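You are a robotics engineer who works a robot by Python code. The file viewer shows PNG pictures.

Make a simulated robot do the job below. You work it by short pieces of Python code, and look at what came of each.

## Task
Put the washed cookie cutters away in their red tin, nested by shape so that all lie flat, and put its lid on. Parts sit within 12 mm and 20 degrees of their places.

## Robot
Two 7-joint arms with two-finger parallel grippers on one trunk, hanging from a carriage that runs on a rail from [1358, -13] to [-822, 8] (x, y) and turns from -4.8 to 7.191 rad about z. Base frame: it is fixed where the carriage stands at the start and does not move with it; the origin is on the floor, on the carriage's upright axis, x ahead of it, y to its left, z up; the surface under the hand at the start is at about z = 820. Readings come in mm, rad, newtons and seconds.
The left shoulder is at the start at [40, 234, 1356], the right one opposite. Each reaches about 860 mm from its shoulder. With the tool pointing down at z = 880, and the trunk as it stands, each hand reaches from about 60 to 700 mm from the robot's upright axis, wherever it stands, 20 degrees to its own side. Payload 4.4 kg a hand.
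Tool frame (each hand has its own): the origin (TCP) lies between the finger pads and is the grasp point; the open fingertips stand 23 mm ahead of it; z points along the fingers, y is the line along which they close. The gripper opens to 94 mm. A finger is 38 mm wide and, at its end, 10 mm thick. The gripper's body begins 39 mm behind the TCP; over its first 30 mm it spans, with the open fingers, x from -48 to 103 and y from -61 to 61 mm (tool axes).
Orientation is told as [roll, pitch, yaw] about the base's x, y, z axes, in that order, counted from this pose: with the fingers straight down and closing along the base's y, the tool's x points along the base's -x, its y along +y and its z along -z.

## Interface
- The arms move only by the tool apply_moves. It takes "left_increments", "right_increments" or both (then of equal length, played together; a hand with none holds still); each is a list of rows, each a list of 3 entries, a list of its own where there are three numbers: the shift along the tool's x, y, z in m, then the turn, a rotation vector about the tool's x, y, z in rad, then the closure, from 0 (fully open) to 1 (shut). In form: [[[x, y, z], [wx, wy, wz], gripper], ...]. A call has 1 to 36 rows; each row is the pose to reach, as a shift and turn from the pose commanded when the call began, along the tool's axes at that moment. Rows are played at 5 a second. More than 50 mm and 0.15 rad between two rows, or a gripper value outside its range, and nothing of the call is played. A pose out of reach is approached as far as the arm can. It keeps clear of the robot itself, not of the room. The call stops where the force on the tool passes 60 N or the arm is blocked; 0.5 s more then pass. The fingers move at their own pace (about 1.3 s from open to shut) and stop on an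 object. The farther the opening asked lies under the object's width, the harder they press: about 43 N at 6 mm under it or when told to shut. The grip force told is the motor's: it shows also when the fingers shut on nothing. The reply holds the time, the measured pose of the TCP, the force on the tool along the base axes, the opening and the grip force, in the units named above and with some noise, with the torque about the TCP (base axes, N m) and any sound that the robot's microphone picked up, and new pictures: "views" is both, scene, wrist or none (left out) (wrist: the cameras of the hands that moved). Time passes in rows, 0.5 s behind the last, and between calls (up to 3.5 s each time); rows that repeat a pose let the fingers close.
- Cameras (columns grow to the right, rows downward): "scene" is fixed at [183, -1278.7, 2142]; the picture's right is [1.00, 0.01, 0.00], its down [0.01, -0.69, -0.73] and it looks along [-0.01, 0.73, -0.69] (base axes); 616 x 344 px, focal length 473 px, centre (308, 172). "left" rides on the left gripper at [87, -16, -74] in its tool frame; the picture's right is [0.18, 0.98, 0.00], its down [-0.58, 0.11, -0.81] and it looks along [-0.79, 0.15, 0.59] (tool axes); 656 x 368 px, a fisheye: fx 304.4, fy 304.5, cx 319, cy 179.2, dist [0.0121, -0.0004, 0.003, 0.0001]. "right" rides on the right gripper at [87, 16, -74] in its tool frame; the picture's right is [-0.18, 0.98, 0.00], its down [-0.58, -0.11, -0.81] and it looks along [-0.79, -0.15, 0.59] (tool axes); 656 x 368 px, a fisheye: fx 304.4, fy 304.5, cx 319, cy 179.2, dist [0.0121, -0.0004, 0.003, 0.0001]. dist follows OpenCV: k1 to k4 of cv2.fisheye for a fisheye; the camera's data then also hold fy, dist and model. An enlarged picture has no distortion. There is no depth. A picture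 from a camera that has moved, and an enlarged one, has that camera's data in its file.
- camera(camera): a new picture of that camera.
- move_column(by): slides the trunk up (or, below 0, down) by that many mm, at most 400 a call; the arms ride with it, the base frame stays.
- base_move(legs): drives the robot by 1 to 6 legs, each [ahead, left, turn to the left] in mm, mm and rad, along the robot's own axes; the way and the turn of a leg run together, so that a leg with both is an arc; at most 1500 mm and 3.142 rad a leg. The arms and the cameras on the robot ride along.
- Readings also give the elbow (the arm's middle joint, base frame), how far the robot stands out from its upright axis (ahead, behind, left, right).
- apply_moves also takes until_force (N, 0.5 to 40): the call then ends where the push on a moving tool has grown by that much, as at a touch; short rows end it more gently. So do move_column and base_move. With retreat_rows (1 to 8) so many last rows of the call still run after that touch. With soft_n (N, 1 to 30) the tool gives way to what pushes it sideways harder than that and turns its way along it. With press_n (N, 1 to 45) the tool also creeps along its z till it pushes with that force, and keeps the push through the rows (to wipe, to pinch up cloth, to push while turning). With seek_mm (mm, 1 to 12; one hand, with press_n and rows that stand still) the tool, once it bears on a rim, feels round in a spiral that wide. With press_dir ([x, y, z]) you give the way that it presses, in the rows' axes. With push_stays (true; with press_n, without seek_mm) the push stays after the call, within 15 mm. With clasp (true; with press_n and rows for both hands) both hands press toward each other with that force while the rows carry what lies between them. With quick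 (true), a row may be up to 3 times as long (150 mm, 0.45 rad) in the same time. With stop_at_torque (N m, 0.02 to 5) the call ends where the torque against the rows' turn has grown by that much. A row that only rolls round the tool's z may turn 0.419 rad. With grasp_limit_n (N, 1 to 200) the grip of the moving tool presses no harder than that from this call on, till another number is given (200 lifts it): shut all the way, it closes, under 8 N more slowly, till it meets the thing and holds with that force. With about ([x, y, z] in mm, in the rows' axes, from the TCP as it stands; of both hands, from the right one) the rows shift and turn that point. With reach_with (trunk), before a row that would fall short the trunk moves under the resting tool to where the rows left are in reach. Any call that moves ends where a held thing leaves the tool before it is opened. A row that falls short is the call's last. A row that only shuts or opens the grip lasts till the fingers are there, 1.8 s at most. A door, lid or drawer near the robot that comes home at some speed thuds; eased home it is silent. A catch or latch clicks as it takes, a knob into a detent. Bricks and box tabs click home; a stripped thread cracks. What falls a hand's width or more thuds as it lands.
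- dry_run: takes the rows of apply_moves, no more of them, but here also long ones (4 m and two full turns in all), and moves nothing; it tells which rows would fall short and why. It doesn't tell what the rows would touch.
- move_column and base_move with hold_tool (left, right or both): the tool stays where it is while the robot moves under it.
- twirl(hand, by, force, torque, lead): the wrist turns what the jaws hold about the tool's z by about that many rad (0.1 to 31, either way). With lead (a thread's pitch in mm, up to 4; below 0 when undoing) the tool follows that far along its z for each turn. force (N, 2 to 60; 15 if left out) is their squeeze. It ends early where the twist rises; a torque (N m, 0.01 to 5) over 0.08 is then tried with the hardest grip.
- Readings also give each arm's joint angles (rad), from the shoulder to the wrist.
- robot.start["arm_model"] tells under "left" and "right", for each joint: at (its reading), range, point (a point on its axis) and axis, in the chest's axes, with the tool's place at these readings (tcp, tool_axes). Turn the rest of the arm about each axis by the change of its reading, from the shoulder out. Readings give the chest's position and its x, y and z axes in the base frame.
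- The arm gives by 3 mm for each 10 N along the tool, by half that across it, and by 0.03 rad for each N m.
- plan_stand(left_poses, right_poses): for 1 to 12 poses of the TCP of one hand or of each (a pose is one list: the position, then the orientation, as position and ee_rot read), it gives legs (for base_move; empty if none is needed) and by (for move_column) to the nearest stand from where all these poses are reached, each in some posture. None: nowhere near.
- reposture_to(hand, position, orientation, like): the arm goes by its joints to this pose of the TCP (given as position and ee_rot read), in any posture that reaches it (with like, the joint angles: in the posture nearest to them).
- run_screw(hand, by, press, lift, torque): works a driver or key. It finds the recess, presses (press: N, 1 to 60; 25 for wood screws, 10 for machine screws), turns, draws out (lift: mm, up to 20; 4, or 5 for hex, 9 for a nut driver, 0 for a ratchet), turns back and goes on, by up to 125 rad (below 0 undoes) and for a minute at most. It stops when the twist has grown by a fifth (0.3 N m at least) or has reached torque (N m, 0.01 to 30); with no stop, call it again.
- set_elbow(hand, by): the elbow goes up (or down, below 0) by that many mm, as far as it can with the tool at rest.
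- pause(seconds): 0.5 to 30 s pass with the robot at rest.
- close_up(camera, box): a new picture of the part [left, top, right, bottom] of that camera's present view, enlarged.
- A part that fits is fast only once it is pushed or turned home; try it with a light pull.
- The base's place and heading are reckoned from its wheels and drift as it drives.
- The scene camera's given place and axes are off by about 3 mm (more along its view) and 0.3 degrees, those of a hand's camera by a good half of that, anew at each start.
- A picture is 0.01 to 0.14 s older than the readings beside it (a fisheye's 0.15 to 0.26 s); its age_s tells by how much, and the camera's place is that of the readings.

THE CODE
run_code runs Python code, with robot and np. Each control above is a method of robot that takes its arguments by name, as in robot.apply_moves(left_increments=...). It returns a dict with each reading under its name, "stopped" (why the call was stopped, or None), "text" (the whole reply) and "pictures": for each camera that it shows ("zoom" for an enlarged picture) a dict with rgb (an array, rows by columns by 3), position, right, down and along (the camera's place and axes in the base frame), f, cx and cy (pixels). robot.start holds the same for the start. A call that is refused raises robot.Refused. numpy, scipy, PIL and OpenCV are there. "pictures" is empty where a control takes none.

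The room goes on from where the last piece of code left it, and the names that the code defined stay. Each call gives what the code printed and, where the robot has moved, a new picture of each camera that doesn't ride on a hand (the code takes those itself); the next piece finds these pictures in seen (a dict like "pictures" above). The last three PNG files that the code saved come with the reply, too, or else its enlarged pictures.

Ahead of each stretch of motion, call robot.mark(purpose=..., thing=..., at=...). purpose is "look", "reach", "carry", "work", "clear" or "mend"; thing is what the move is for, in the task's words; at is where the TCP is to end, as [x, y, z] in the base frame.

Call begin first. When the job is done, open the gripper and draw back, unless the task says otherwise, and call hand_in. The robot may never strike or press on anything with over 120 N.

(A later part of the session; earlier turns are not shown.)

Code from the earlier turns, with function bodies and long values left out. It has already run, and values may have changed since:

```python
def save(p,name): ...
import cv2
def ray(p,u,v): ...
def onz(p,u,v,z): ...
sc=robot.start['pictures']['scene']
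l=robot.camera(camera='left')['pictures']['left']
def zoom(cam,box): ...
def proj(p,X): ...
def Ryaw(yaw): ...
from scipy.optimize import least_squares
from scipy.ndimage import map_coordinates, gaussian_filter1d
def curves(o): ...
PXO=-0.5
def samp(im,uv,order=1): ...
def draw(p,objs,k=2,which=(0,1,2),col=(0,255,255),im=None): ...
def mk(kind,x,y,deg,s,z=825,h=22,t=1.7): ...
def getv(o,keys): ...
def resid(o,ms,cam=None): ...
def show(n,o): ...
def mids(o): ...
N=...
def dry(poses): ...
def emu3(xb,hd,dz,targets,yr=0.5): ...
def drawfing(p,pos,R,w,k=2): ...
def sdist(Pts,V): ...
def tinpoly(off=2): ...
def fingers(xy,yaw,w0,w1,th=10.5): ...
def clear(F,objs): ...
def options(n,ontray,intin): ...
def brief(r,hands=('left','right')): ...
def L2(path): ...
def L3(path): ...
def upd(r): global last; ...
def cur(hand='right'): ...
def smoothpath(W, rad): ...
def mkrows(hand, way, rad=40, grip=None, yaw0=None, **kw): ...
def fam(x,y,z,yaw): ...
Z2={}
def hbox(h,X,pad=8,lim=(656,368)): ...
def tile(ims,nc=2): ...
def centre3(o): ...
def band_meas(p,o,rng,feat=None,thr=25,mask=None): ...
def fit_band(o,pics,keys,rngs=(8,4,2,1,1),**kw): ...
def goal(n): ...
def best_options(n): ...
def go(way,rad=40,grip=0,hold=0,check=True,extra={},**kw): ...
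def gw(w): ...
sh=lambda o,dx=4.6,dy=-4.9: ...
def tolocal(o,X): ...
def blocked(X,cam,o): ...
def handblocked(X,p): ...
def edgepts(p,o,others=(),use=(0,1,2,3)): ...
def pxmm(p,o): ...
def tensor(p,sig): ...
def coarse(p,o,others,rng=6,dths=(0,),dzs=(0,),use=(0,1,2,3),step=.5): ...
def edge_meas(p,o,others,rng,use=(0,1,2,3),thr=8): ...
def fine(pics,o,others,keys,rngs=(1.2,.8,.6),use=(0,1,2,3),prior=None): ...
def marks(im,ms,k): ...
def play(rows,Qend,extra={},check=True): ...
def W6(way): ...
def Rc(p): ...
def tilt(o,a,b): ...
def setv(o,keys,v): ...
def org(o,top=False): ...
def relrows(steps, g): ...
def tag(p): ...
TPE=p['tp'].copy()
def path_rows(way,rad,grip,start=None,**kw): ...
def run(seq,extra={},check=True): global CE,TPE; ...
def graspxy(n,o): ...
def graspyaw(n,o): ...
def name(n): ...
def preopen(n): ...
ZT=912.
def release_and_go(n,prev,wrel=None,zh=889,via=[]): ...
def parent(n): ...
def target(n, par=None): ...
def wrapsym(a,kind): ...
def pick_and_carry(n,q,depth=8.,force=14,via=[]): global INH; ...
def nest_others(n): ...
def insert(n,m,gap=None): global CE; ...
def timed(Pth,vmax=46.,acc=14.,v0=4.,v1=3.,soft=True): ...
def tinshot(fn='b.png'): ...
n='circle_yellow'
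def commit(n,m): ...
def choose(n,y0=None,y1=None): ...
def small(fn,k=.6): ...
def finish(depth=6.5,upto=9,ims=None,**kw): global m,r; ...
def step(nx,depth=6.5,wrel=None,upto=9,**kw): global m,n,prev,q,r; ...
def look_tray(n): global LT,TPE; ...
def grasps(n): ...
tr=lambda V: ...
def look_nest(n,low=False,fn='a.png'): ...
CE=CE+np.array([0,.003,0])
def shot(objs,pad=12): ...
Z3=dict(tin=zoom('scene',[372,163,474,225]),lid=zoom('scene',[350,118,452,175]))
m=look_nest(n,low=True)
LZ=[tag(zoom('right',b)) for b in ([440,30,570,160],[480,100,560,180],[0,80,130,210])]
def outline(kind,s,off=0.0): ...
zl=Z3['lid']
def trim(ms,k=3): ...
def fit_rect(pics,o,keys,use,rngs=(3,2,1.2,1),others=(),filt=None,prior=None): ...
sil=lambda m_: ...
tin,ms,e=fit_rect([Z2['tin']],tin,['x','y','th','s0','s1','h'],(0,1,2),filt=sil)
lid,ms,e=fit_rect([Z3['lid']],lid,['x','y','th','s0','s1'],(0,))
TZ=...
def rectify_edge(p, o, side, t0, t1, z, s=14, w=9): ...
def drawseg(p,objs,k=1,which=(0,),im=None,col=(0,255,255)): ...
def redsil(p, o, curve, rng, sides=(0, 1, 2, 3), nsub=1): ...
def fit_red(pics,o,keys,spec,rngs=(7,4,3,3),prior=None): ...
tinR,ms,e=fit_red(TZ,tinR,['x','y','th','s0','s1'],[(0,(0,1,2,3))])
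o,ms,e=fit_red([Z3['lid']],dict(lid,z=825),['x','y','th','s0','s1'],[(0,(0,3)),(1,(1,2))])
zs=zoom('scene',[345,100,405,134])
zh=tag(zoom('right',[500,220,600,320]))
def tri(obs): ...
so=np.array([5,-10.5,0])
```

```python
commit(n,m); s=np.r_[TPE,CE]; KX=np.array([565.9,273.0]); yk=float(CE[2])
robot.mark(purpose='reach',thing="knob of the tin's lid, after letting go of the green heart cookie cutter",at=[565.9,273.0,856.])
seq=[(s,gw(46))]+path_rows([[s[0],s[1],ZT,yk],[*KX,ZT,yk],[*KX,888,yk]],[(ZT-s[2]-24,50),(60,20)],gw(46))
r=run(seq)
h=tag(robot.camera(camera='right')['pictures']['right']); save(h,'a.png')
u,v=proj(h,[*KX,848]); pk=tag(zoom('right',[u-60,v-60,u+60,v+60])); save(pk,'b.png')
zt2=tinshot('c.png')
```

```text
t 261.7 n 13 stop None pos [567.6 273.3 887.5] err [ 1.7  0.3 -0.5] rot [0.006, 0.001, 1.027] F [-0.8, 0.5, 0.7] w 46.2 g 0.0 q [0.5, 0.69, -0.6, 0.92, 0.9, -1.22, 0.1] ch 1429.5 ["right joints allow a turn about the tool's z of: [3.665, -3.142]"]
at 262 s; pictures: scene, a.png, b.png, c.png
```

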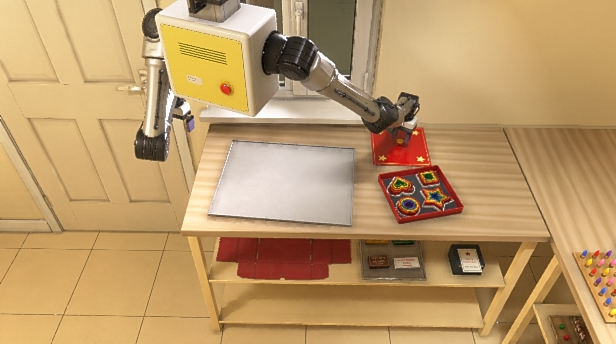

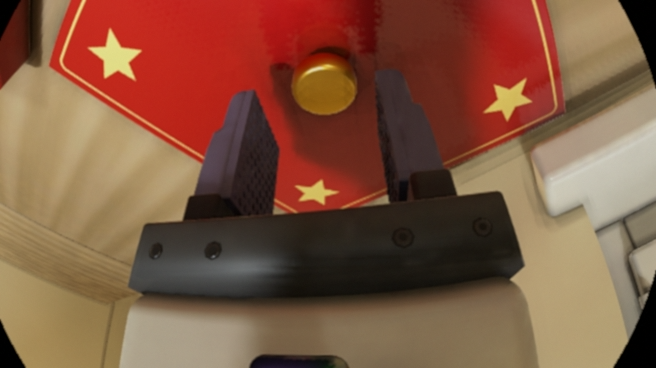

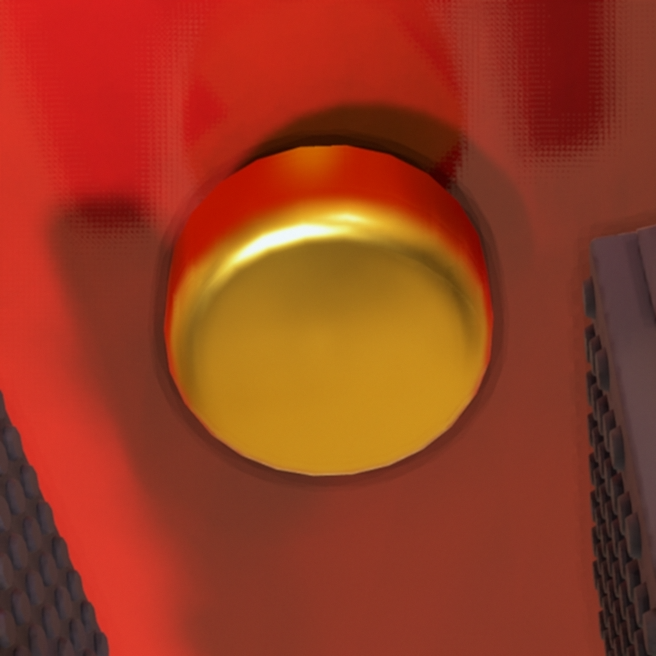

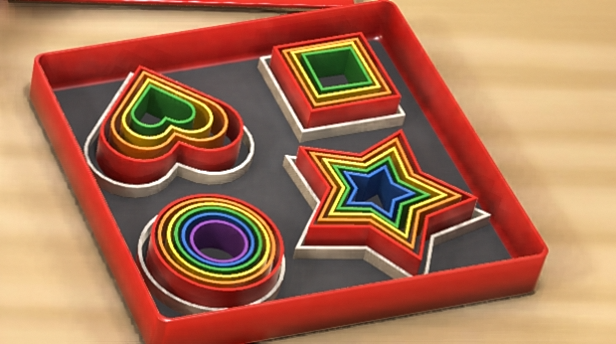

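```python
ims=[]
for k,o in N.items():
    u,v=proj(sc,[o['x'],o['y'],838]); z=zoom('scene',[u-24,v-13.5,u+24,v+13.5]); ims.append(z['rgb'])
save(tile(ims),'a.png')
ZTIN=zoom('scene',[372,163,474,225])
gold=lambda pr:pr[...,1].astype(float)
def line_meas(p,o,rng,thr=35):
    c=curves(o); X=(c[0]+c[2])/2; M=(X+np.roll(X,-1,0))/2; tg=np.roll(X,-1,0)-X; tg/=np.linalg.norm(tg,axis=1,keepdims=True); nr=np.cross(tg,[0,0,1.]); i=np.arange(160)
    im=np.asarray(p['rgb']).astype(np.float32)[...,1]; H,W=im.shape; ds=np.arange(-rng-2.5,rng+2.51,.1); uv=proj(p,M[:,None]+nr[:,None]*ds[None,:,None])+PXO
    ok=(((M-p['position'])@np.asarray(p['along']))>15)&(i%40>=3)&(i%40<37)&~handblocked(M,p)&~handblocked(M+nr*4,p)&~handblocked(M-nr*4,p)&(uv[...,0].min(1)>2)&(uv[...,0].max(1)<W-3)&(uv[...,1].min(1)>2)&(uv[...,1].max(1)<H-3)
    if ok.sum()==0: return dict(uv=[])
    pr=gaussian_filter1d(samp(im,uv[ok]),3,axis=1); s=pr-np.maximum(np.roll(pr,24,1),np.roll(pr,-24,1)); s[:,np.abs(ds)>rng]=-99; j=s.argmax(1); a=np.arange(len(j))
    w=j[:,None]+np.arange(-20,21); v=pr[a[:,None],w]; v=np.maximum(v-(v.max(1,keepdims=True)*.5+.5*np.maximum(v[:,:1],v[:,-1:])),0)+1e-9; d=(ds[w]*v).sum(1)/v.sum(1); good=s[a,j]>thr
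    U=proj(p,M[ok]+nr[ok]*d[:,None])+PXO; T2=proj(p,M[ok]+nr[ok]*d[:,None]+tg[ok])+PXO-U; T2/=np.linalg.norm(T2,axis=1,keepdims=True)
    return dict(p=p,idx=np.c_[np.full(len(j),4),i[ok]][good],uv=U[good],n=np.c_[T2[:,1],-T2[:,0]][good],w=1/np.median(p['f']/((M[ok]-p['position'])@np.asarray(p['along']))))
def fit_line(pics,o,keys,rngs=(5,3,1.5,1.5),prior=None):
    for rng in rngs:
        ms=[a for a in (line_meas(p,o,rng) for p in pics) if len(a['uv'])]
        def f(v):
            r=resid(setv(o,keys,v),ms)
            return r if not prior else np.r_[r,[(v[keys.index(k)]-m_)*w_ for k,(m_,w_) in prior.items()]]
        r=least_squares(f,getv(o,keys),loss='cauchy',f_scale=rng/8,x_scale=[.01 if k=='th' else 1 for k in keys]); o=setv(o,keys,r.x)
    print('sides',np.bincount(np.concatenate([a['idx'][:,1]//40 for a in ms]),minlength=4),end=' ')
    return o,ms,np.median(np.abs(r.fun))
bS=mk('rect',560.9,283,88.2,[120,112],z=825,h=3,t=2)
bS,ms,e=fit_line([Z3['lid']],bS,['x','y','th','s0','s1']); show('border scene',bS); print(e)
LP=[tag(zoom('right',b)) for b in ([30,0,160,130],[100,70,230,200],[260,140,380,230],[430,60,570,190],[480,0,590,110])]
bR=dict(bS,x=565.9,y=273); bR,ms,e=fit_line(LP,bR,['x','y','z','th']); show('border hand',bR); print(e,'top',bR['z']+3)
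lidR=dict(bR,s=[127.6,119.6]); o,ms,e=fit_red(LP,lidR,['x','y','s0','s1'],[(0,(0,1,2,3))],rngs=(3,3)); show('plate',o); print(e)
for zk in(851,853,855): print(zk,onz(pk,330,355,zk).round(1),np.linalg.norm(onz(pk,165,325,zk-4)-onz(pk,493,315,zk-4)).round(1))
print(pk['tp'])
```

```text
sides [34 34 34 34] border scene   x 561.3 y 284.4 th 88.2 s [120.92 113.12] z 825.0 h 3.00 t 2.00 0.04061843516735006
sides [18 23 11 24] border hand    x 564.2 y 271.8 th 88.2 s [120.92 113.12] z 824.3 h 3.00 t 2.00 0.02103326750531332 top 827.2976309041948
sides [11 22 10 23] plate          x 564.1 y 271.6 th 88.2 s [127.42 119.  ] z 824.3 h 3.00 t 2.00 0.033217462098237734
851 [564.2 271.3 851. ] 30.2
853 [563.2 270.1 853. ] 29.7
855 [562.2 268.9 855. ] 29.2
[567.5729136  273.08490203 888.46981713]
at 262 s; pictures: a.png
```

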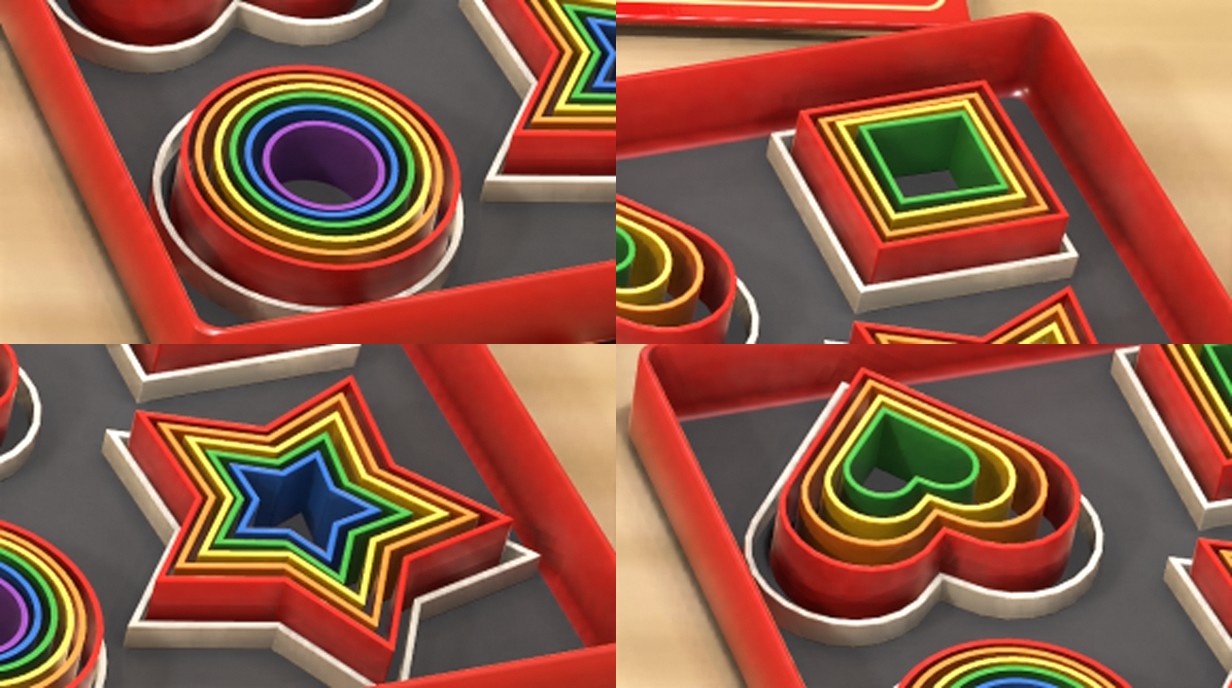

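```python
TPE=pk['tp'].copy(); K=np.array([564.2,271.8]); zg=855.0
robot.mark(purpose='reach',thing="knob of the tin's lid",at=[564.2,271.8,zg])
seq=path_rows([[*K,zg+20,yk],[*K,zg,yk]],6,gw(46),acc=6,v0=3,v1=2); seq.append((seq[-1][0],1.0))
r=run(seq,dict(grasp_limit_n=32))
assert 26<r['right_gripper_width']<32
LP=[tag(zoom('right',b)) for b in ([30,40,160,170],[110,90,230,210],[420,90,560,220],[480,20,600,140])]
o,ms,e=fit_line(LP,bR,['x','y','z','th']); show('border',o); print(e)
p=LP[0]; LOC=(np.array([o['x'],o['y'],o['z']+3])-p['tp'])@p['tR']; DTH=o['th']-np.arctan2(-p['tR'][1,0],-p['tR'][0,0]); print('lid top centre in tool',LOC,np.degrees(DTH))
TPE=p['tp'].copy(); s=np.r_[TPE,CE]
first=[(s+[dx,dy,dz,0,0,0],1.) for dx,dy,dz in ((0,0,3),(3,0,8),(12,-1.5,10),(27,-4,10),(43,-6,10),(55,-7,12),(61,-8,20),(62,-11,34),(61,-22,48),(59,-45,56))]
y1=np.radians(13.1)-DTH; T1=np.array([600.3,-21.2])-(Ryaw(y1)@LOC)[:2]; zh=853+8.8+6+LOC[2]
seq=first+path_rows([[*T1,s[2]+56,y1],[*T1,zh,y1]],[(50,10)],1.0,start=first[-1][0],v0=26)
print(len(seq),T1,np.degrees(y1),zh)
robot.mark(purpose='carry',thing="the tin's lid",at=[float(T1[0]),float(T1[1]),float(zh-12)])
if np.abs(LOC[:2]).max()<3: r=run(seq)
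save(tag(robot.camera(camera='right')['pictures']['right']),'a.png'); ZH=zoom('scene',[368,155,476,228]); save({'rgb':draw(ZH,[],2)},'b.png')
```

```text
t 264.9 n 7 stop None pos [563.5 270.1 854.5] err [-0.7 -1.7 -0.5] rot [0.004, 0.001, 1.027] F [-0.7, -0.7, 0.3] w 28.9 g 23.6 q [0.52, 0.62, -0.6, 0.77, 0.88, -1.14, 0.04] ch 1429.5 ["right joints allow a turn about the tool's z of: [3.142, -3.142]"]
sides [ 4 16  9 24] border         x 563.5 y 271.8 th 88.1 s [120.92 113.12] z 826.4 h 3.00 t 2.00 0.03701768820955975
lid top centre in tool [-1.50529675  0.39604901 25.06109369] 29.292558867058847
24 [598.74397375 -21.16056104] -16.192558867058846 892.8610936871333
t 270.0 n 24 stop None pos [598.8 -21.4 891.2] err [ 0.1 -0.2 -1.7] rot [0.002, 0.001, -0.283] F [-0.4, 0.1, -1.7] w 28.9 g 23.2 q [-0.41, 1.04, -0.08, 1.33, 1.15, -0.98, 1.25] ch 1431.7 ["right joints allow a turn about the tool's z of: [3.491, -4.363]"]
at 270 s; pictures: scene, a.png, b.png
```

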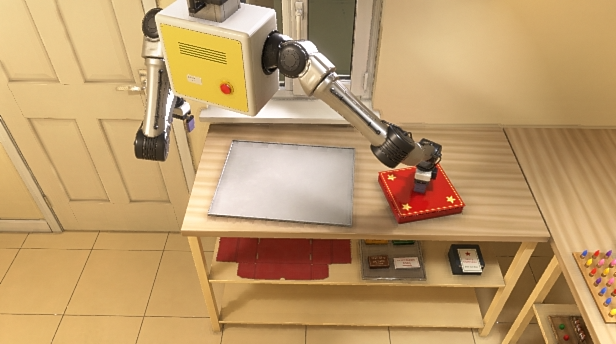

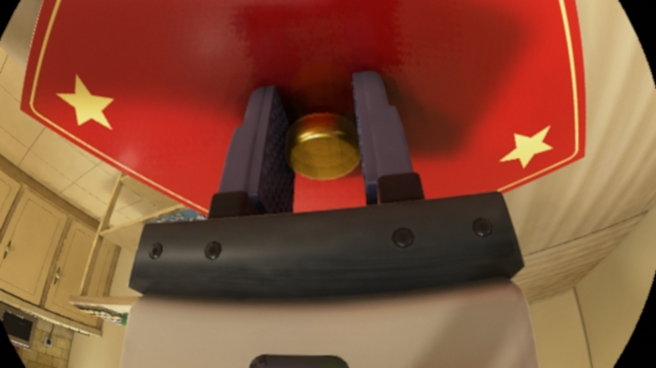

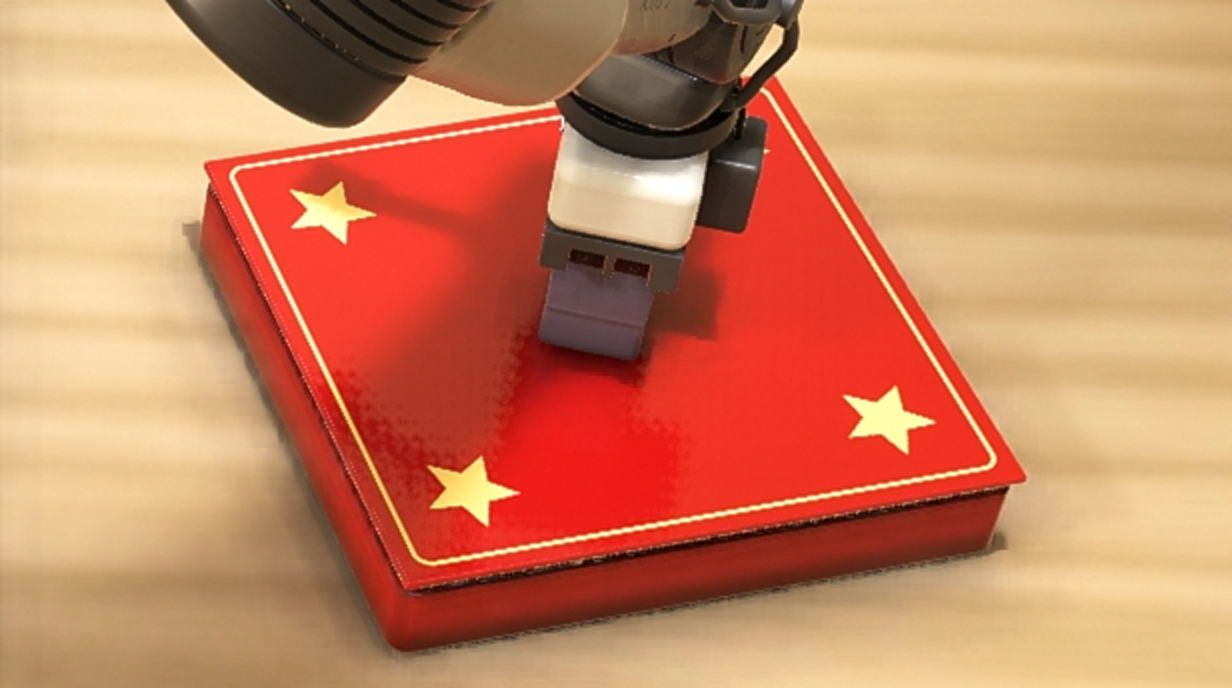

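```python
LP=[tag(zoom('right',b)) for b in ([10,0,140,130],[60,90,210,220],[470,90,600,220],[500,0,620,120])]
p=LP[0]; c=p['tp']+p['tR']@LOC; o=dict(bR,x=c[0],y=c[1],z=c[2]-3,th=np.radians(13.1),a=0,b=0); o=setv(o,[],[])
o,ms,e=fit_line(LP,o,['x','y','z','th','a','b']); show('border hand',o); print(e,'tilt deg',np.degrees([o['a']/100,o['b']/100]).round(2),'tool',(org(o,True)-p['tp'])@p['tR']); bH=o
top=lambda m_:((m_['idx'][:,0]==0)&(m_['idx'][:,1]<80))|((m_['idx'][:,0]==2)&(m_['idx'][:,1]>=80))
t2,ms,e=fit_rect([Z2['tin']],dict(tin,z=820.2,h=33,y=-12.3),['x','y','th','s0','s1'],(0,2),filt=top); show('tin rim',t2); print(e)
ZH2=zoom('scene',[374,160,470,226])
b2=dict(bS,x=597,y=-12,z=bH['z'],th=np.radians(13.1))
b2,ms,e=fit_line([ZH,ZH2],b2,['x','y','th']); show('border scene',b2); print(e)
b3,ms,e=fit_line([ZH,ZH2],b2,['x','y','th','s0','s1']); show('free size',b3); print(e)
print('scene says move',t2['x']-b2['x'],t2['y']-b2['y'],np.degrees(t2['th']-b2['th']),' robot frame says',600.3-bH['x'],-21.2-bH['y'],13.1-np.degrees(bH['th']))
save({'rgb':draw(ZH2,[t2,dict(b2,s=[127.4,119.3])],2,which=(0,))},'a.png')
```

```text
sides [ 4 32 21 19] border hand    x 600.5 y -21.9 th 13.0 s [120.92 113.12] z 862.9 h 3.00 t 2.00 0.01722147733988028 tilt deg [-0.12 -0.13] tool [-1.43206287  0.35762901 25.14793883]
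tin rim        x 596.1 y -12.4 th 13.1 s [127.41 119.95] z 820.2 h 33.00 t 2.50 0.06296904837254036
sides [68 44 68 68] border scene   x 597.3 y -13.0 th 13.0 s [120.92 113.12] z 862.9 h 3.00 t 2.00 0.11733749326845178
sides [68 44 68 68] free size      x 596.7 y -13.1 th 13.0 s [120.33 113.28] z 862.9 h 3.00 t 2.00 0.033417712788215995
scene says move -1.1451329720135845 0.5719904405361902 0.11193922006932079  robot frame says -0.21024090038145005 0.7243789803662715 0.09686561319251119
at 270 s; pictures: a.png
```

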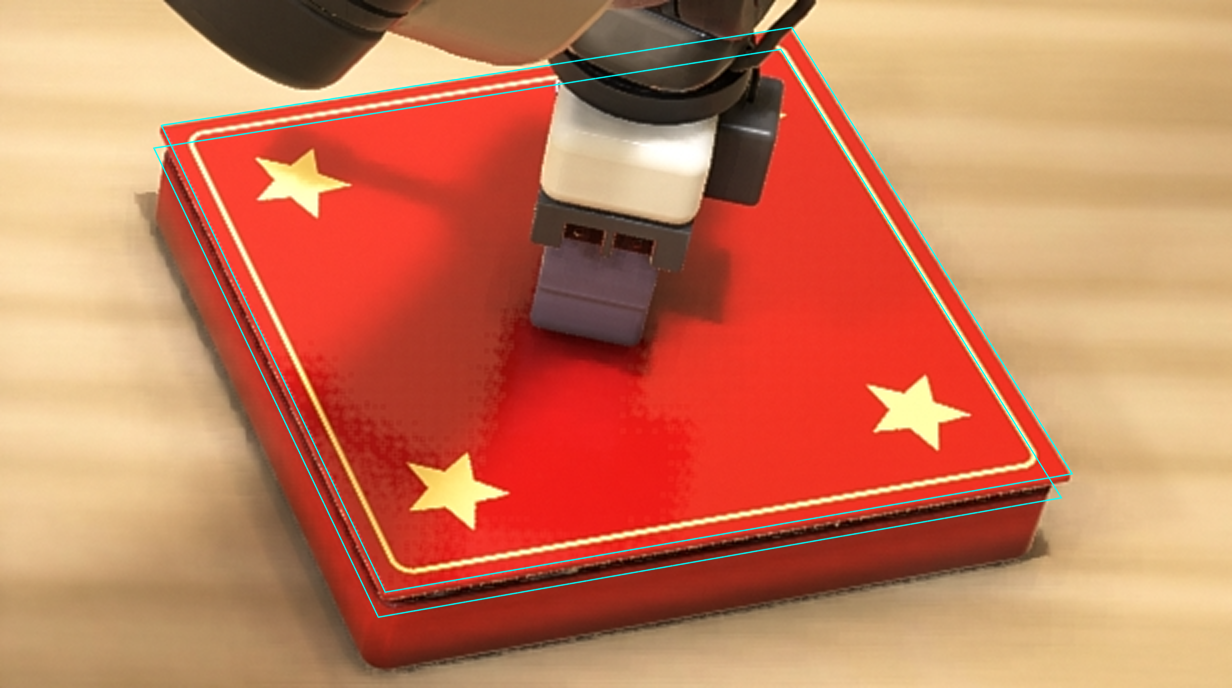

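```python
TPE=p['tp'].copy(); s=np.r_[TPE,CE]; z_h=TPE[2]
robot.mark(purpose='carry',thing="the tin's lid",at=[float(s[0]-.5),float(s[1]+.6),float(s[2]-9.6)])
seq=[(s+[-.5,.6,dz,0,0,.0017],1.) for dz in(-1.5,-4,-7,-9.5,-11.5,-13)]
r=run(seq,dict(until_force=5))
def lidstate(fn='a.png'):
    global LP
    LP=[tag(zoom('right',b)) for b in ([10,0,140,130],[60,90,210,220],[470,90,600,220],[500,0,620,120])]
    p=LP[0]; c=p['tp']+p['tR']@LOC; o=setv(dict(bR,x=c[0],y=c[1],z=c[2]-3,th=np.radians(13.1),a=0,b=0),[],[])
    o,ms,e=fit_line(LP,o,['x','y','z','th','a','b']); show('hand',o); print('top %.1f'%(o['z']+3),'tilt deg',np.degrees([o['a']/100,o['b']/100]).round(2),'tool',((org(o,True)-p['tp'])@p['tR']).round(1))
    z=zoom('scene',[374,160,470,226]); b,ms,e=fit_line([z],dict(b3,z=o['z']),['x','y','th']); show('scene',b); print(e)
    u,v=proj(sc,[505,-150,845]); z2=zoom('scene',[u-16,v-14,u+34,v+10])
    save({'rgb':np.vstack([z['rgb'],z2['rgb']])},fn); return o
o=lidstate()
```

```text
t 271.6 n 6 stop stopped in row 6 (right hand): the force on the tool changed by as much as was asked; the commanded pose now lies on the row's line, as far along as the tool got pos [597.2 -20.2 884.3] err [-1.3  1.2  6.2] rot [0.002, 0.001, -0.283] F [-0.8, 0.1, -2.9] w 28.9 g 22.7 q [-0.38, 1.03, -0.1, 1.3, 1.14, -0.98, 1.24] ch 1431.6 ["right joints allow a turn about the tool's z of: [3.491, -4.363]", "stopped in row 6 (right hand): the force on the tool changed by as much as was asked; the commanded pose now lies on the row's line, as far along as the tool got"]
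sides [ 4 32 21 19] hand           x 599.4 y -20.1 th 13.0 s [120.92 113.12] z 855.9 h 3.00 t 2.00 top 858.9 tilt deg [-0.12 -0.1 ] tool [-1.4  0.4 25.1]
sides [34 22 34 34] scene          x 596.7 y -12.3 th 13.0 s [120.33 113.28] z 855.9 h 3.00 t 2.00 0.0649128839645937
at 272 s; pictures: scene, a.png
```

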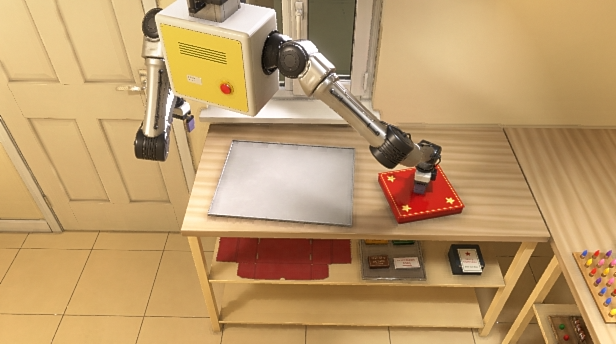

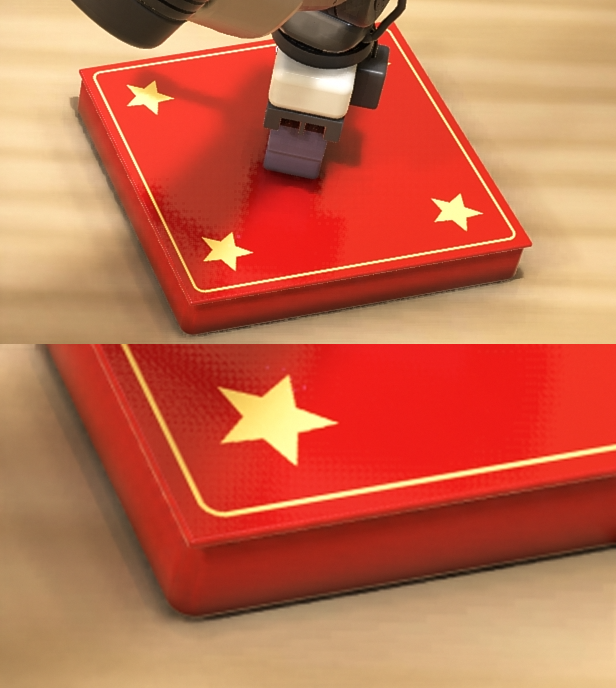

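```python
robot.mark(purpose='work',thing="the tin's lid, pressed home",at=[598.,-20.6,881.5])
r=play([[[0,0,0],[0,0,0],1.0]]*6,np.r_[TPE,CE],dict(press_n=15),check=False); TPE=np.array(r['right_position'])
o=lidstate()
```

```text
t 273.0 n 6 stop None pos [599.4 -19.5 884.8] err [2.2 0.7 0.5] rot [0.002, -0.001, -0.283] F [-3.6, 0.9, 13.2] w 28.9 g 23.1 q [-0.38, 1.02, -0.1, 1.3, 1.14, -0.98, 1.24] ch 1431.7 ["right joints allow a turn about the tool's z of: [3.491, -4.363]"]
sides [ 4 32 21 19] hand           x 601.0 y -19.1 th 13.0 s [120.92 113.12] z 856.2 h 3.00 t 2.00 top 859.2 tilt deg [-0.14 -0.12] tool [-1.4  0.3 25.1]
sides [34 22 34 34] scene          x 597.5 y -12.4 th 13.0 s [120.33 113.28] z 856.2 h 3.00 t 2.00 0.07888320715598748
at 273 s; pictures: scene, a.png
```

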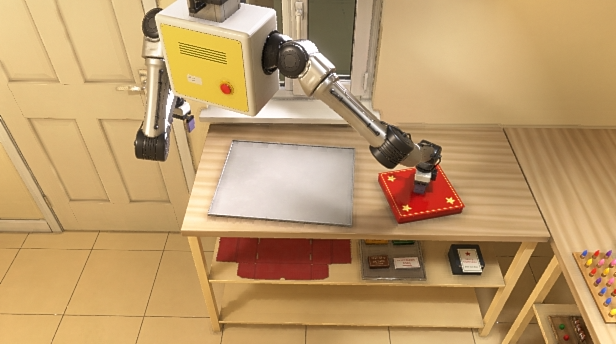

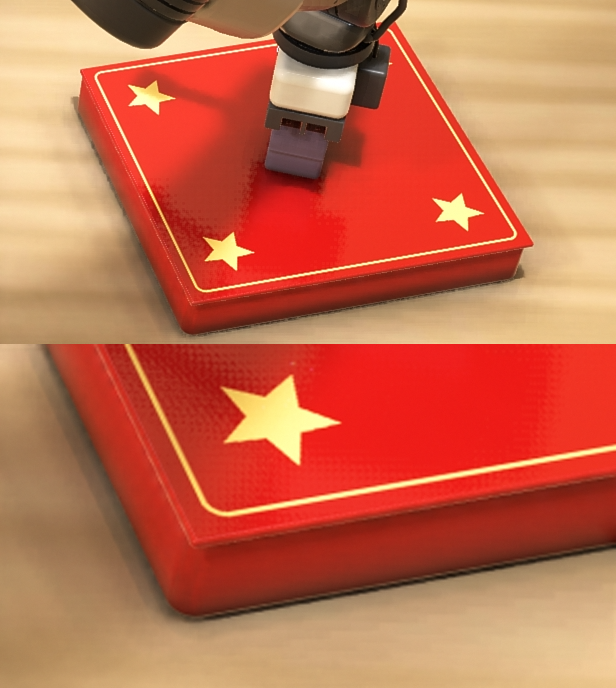

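```python
p=LZ[1]
# lid pose in that picture's frame, from its gold border
o,ms,e=fit_line([LZ[0],LZ[1],TZ[3]],dict(bR),['x','y'],rngs=(5,3,2)); show('border',o); print(e)
def onplane(p,u,v,o,d):
    nrm=-np.array([np.cos(o['th']),np.sin(o['th']),0]); c=np.array([o['x'],o['y'],0])+nrm*d; r_=ray(p,u,v); t=((c-p['position'])@nrm)/(r_@nrm); return p['position']+r_*t
# front-face view of the near edge
def face(p,o,d,t0,t1,z0,z1,s=24):
    nrm=-np.array([np.cos(o['th']),np.sin(o['th']),0]); tg=np.array([np.sin(o['th']),-np.cos(o['th']),0]); Tt,Zz=np.meshgrid(np.arange(t0,t1,1/s),np.arange(z1,z0,-1/s))
    X=np.array([o['x'],o['y'],0])+nrm*d+tg*Tt[...,None]+Zz[...,None]*[0,0,1.]; uv=(proj(p,X)+PXO).astype(np.float32); im=cv2.remap(p['rgb'].astype(np.uint8),uv[...,0],uv[...,1],cv2.INTER_CUBIC)
    for zz in range(int(z0)+1,int(z1)+1): v=int((z1-zz)*s); cv2.line(im,(0,v),(10,v),(0,0,255),1); cv2.putText(im,str(zz),(12,v+4),0,.4,(0,0,255),1)
    for tt in range(int(t0)+1,int(t1)): u=int((tt-t0)*s); cv2.line(im,(u,0),(u,12 if tt%5==0 else 5),(0,0,255),1)
    return im
save({'rgb':face(LZ[1],o,127.4,-125,-90,810,834)},'a.png'); print(p['position'])
hl=robot.camera(camera='left')['pictures']['left']; print(proj(hl,[[480,-20,855],[500,-160,855],[450,70,855]])); save(hl,'b.png')
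```

```text
sides [ 0  6 15  0] border         x 565.1 y 275.8 th 88.2 s [120.92 113.12] z 824.3 h 3.00 t 2.00 0.022326796083864328
[477.62479479 -40.8994407  946.19069276]
[[-126.55957652  102.05540022]
 [-167.81245126   57.31937565]
 [ -97.51477444  127.65205914]]
at 273 s; pictures: a.png, b.png
```

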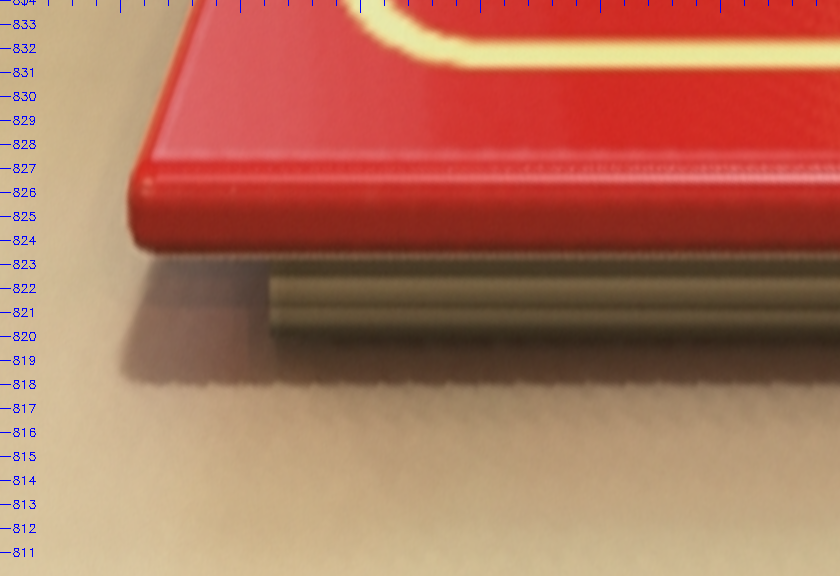

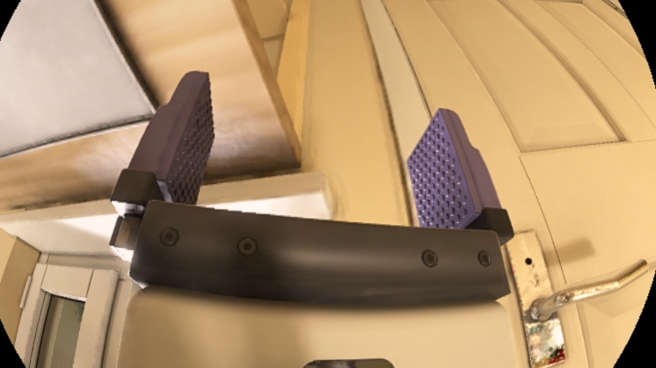

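```python
z0=zoom('scene',[374,160,470,226]); b0,_,_=fit_line([z0],dict(b3,z=856),['x','y','th'])
r=play([[[0,0,0],[0,0,0],1.0]]*5,np.r_[TPE,CE],dict(press_n=30),check=False); TPE=np.array(r['right_position'])
o=lidstate(); z1=zoom('scene',[374,160,470,226]); b1,_,_=fit_line([z1],dict(b3,z=856),['x','y','th']); print('shift in the scene',b1['x']-b0['x'],b1['y']-b0['y'])
```

```text
sides [34 22 34 34] t 274.2 n 5 stop None pos [599.2 -18.8 882.6] err [-0.2  0.7 -2.2] rot [0.001, -0.001, -0.282] F [-10.0, -2.2, 28.3] w 28.6 g 23.7 q [-0.37, 1.02, -0.1, 1.3, 1.14, -0.98, 1.23] ch 1430.8 ["right joints allow a turn about the tool's z of: [3.491, -4.189]"]
sides [ 3 32 21 19] hand           x 601.0 y -19.6 th 13.0 s [120.92 113.12] z 855.4 h 3.00 t 2.00 top 858.4 tilt deg [-0.03 -0.16] tool [-1.1  0.4 24.3]
sides [34 22 34 34] scene          x 597.8 y -11.7 th 13.0 s [120.33 113.28] z 855.4 h 3.00 t 2.00 0.054707675767378186
sides [34 22 34 34] shift in the scene 0.040940527556358575 -0.08417462644023743
at 274 s; pictures: scene, a.png
```

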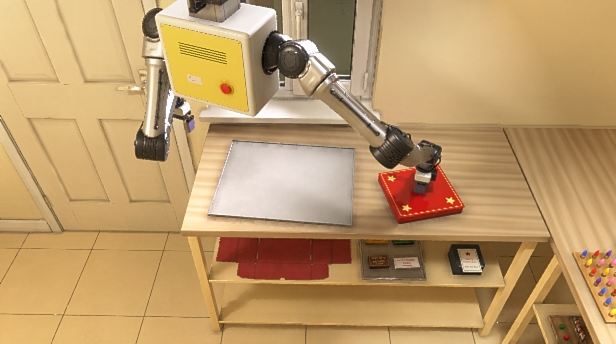

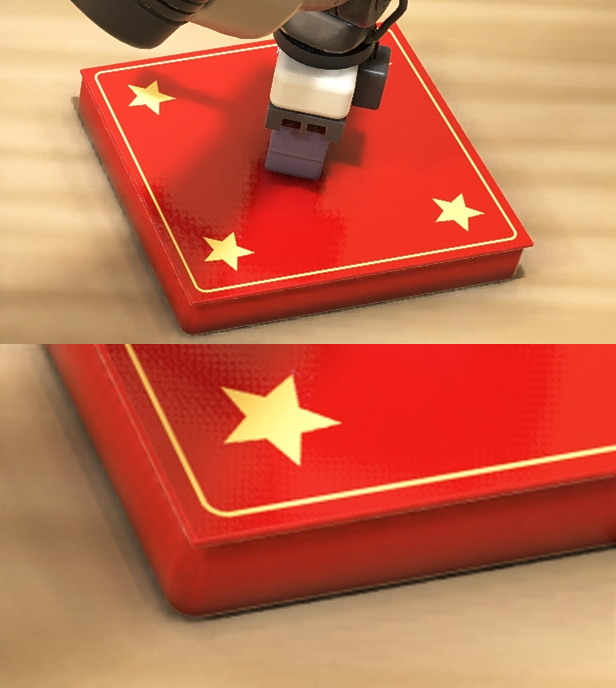

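```python
r=upd(robot.pause(seconds=0.5)); brief(r,('right',)); print(r['right_ft_torque'])
```

```text
t 274.8 stopped None | base [-83.2, 0.7, 1.17] chest [-84.6, 0.6, 1430.8]
  right [599.3, -18.8, 882.6] [0.001, -0.001, -0.282] F [-10.2, -1.7, 28.1] w 28.6 g 23.3 q [-0.368, 1.023, -0.101, 1.295, 1.14, -0.983, 1.234] elb [421.5, -217.7, 1238.8]
[-0.17, 0.11, -0.05]
at 275 s; pictures: scene
```

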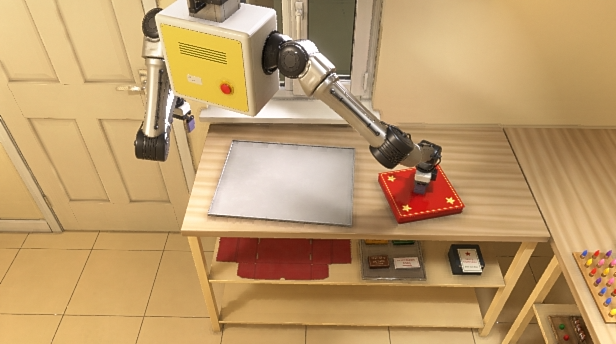

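```python
robot.mark(purpose='clear',thing="the tin's lid",at=[599.3,-18.8,883.5])
r=play([[[0,0,0],[0,0,0],1.0]]*6,np.r_[TPE,CE],dict(press_n=2),check=False); TPE=np.array(r['right_position'])
if r['right_contact_force'][2]<7:
    s=np.r_[TPE,CE]; robot.mark(purpose='clear',thing="the tin's lid",at=[420.,-10.,1000.])
    seq=[(s,gw(50))]+path_rows([[s[0],s[1],965,s[5]],[420,-10,1000,s[5]]],[(40,60)],lambda f,q:gw(50) if f<.25 else 0.)
    r=run(seq)
    h=tag(robot.camera(camera='right')['pictures']['right']); save(h,'a.png')
    ZF=zoom('scene',[372,158,474,228]); save({'rgb':draw(ZF,[],2)},'b.png')
    b2_,_,_=fit_line([ZF],dict(b3,z=855.4),['x','y','th']); show('lid',b2_)
```

```text
t 276.1 n 6 stop None pos [598.  -19.9 882.4] err [-1.2 -1.1 -0.2] rot [0.001, -0.001, -0.282] F [-1.7, -0.8, 1.7] w 28.6 g 23.6 q [-0.38, 1.02, -0.1, 1.3, 1.14, -0.98, 1.24] ch 1430.8 ["right joints allow a turn about the tool's z of: [3.491, -4.363]"]
t 279.7 n 12 stop None pos [ 419.4   -9.8 1000.5] err [-0.6  0.2  0.5] rot [0.004, 0.004, -0.283] F [-0.3, -0.2, -0.8] w 93.7 g 0.0 q [-0.96, 1.01, 0.3, 2.16, 0.86, -1.2, 1.83] ch 1430.3 ["right joints allow a turn about the tool's z of: [2.793, -5.061]"]
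sides [34 30 34 34] lid            x 595.8 y -12.3 th 13.1 s [120.33 113.28] z 855.4 h 3.00 t 2.00
at 280 s; pictures: scene, a.png, b.png
```

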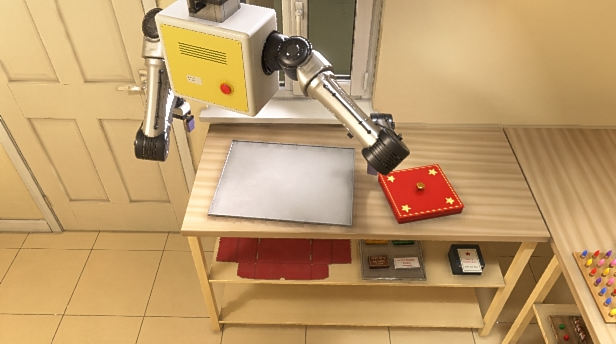

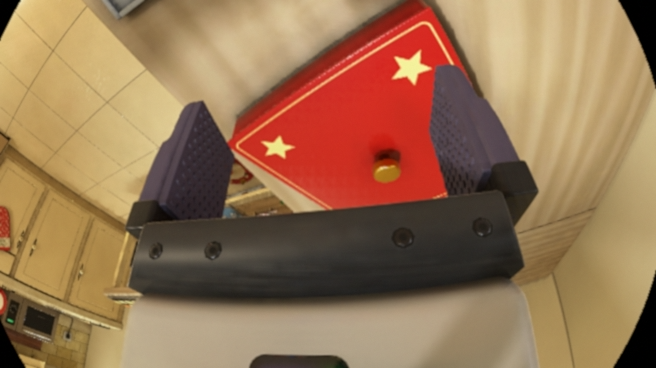

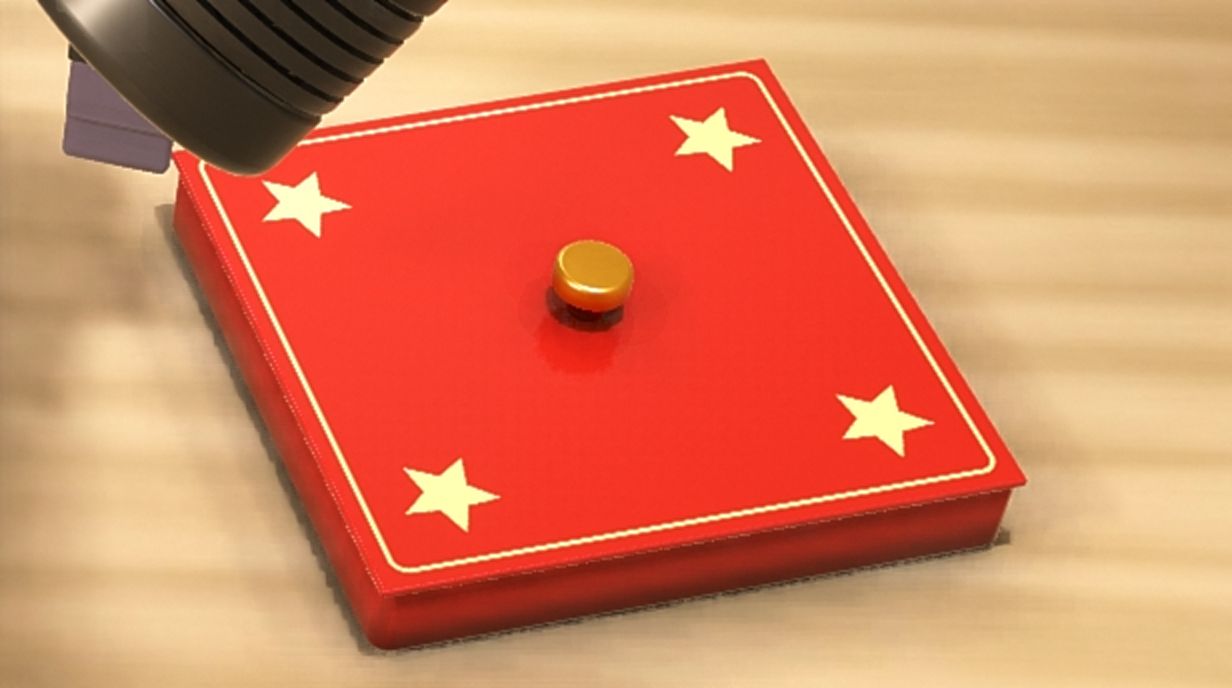

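```python
a=tag(zoom('right',[210,100,280,170])); b=tag(zoom('right',[300,20,370,90])); save(tile([a['rgb'],b['rgb']]),'a.png')
save(zoom('scene',[175,110,520,300]),'b.png')
```

```text
at 280 s; pictures: a.png, b.png
```

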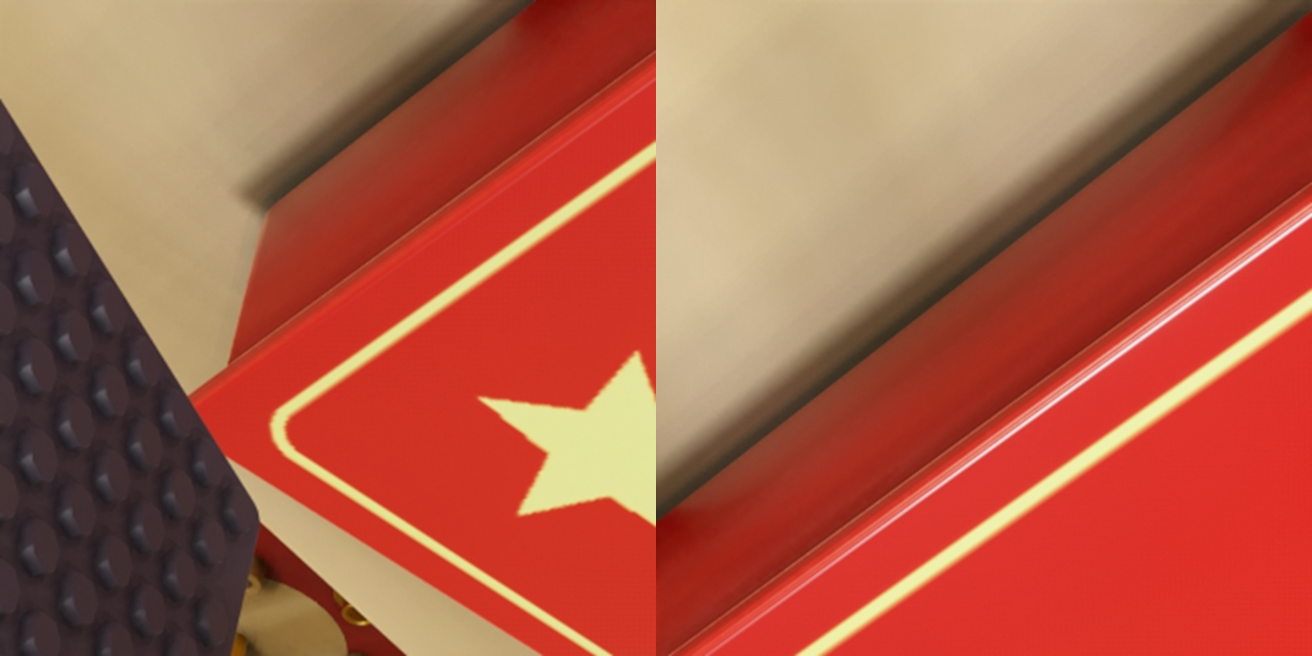

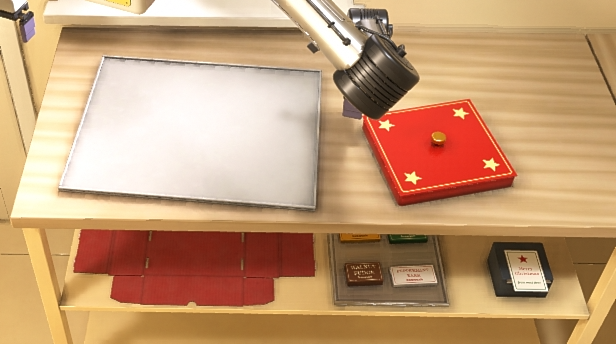

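Request:
hand_in()

```text
Handed in.
```

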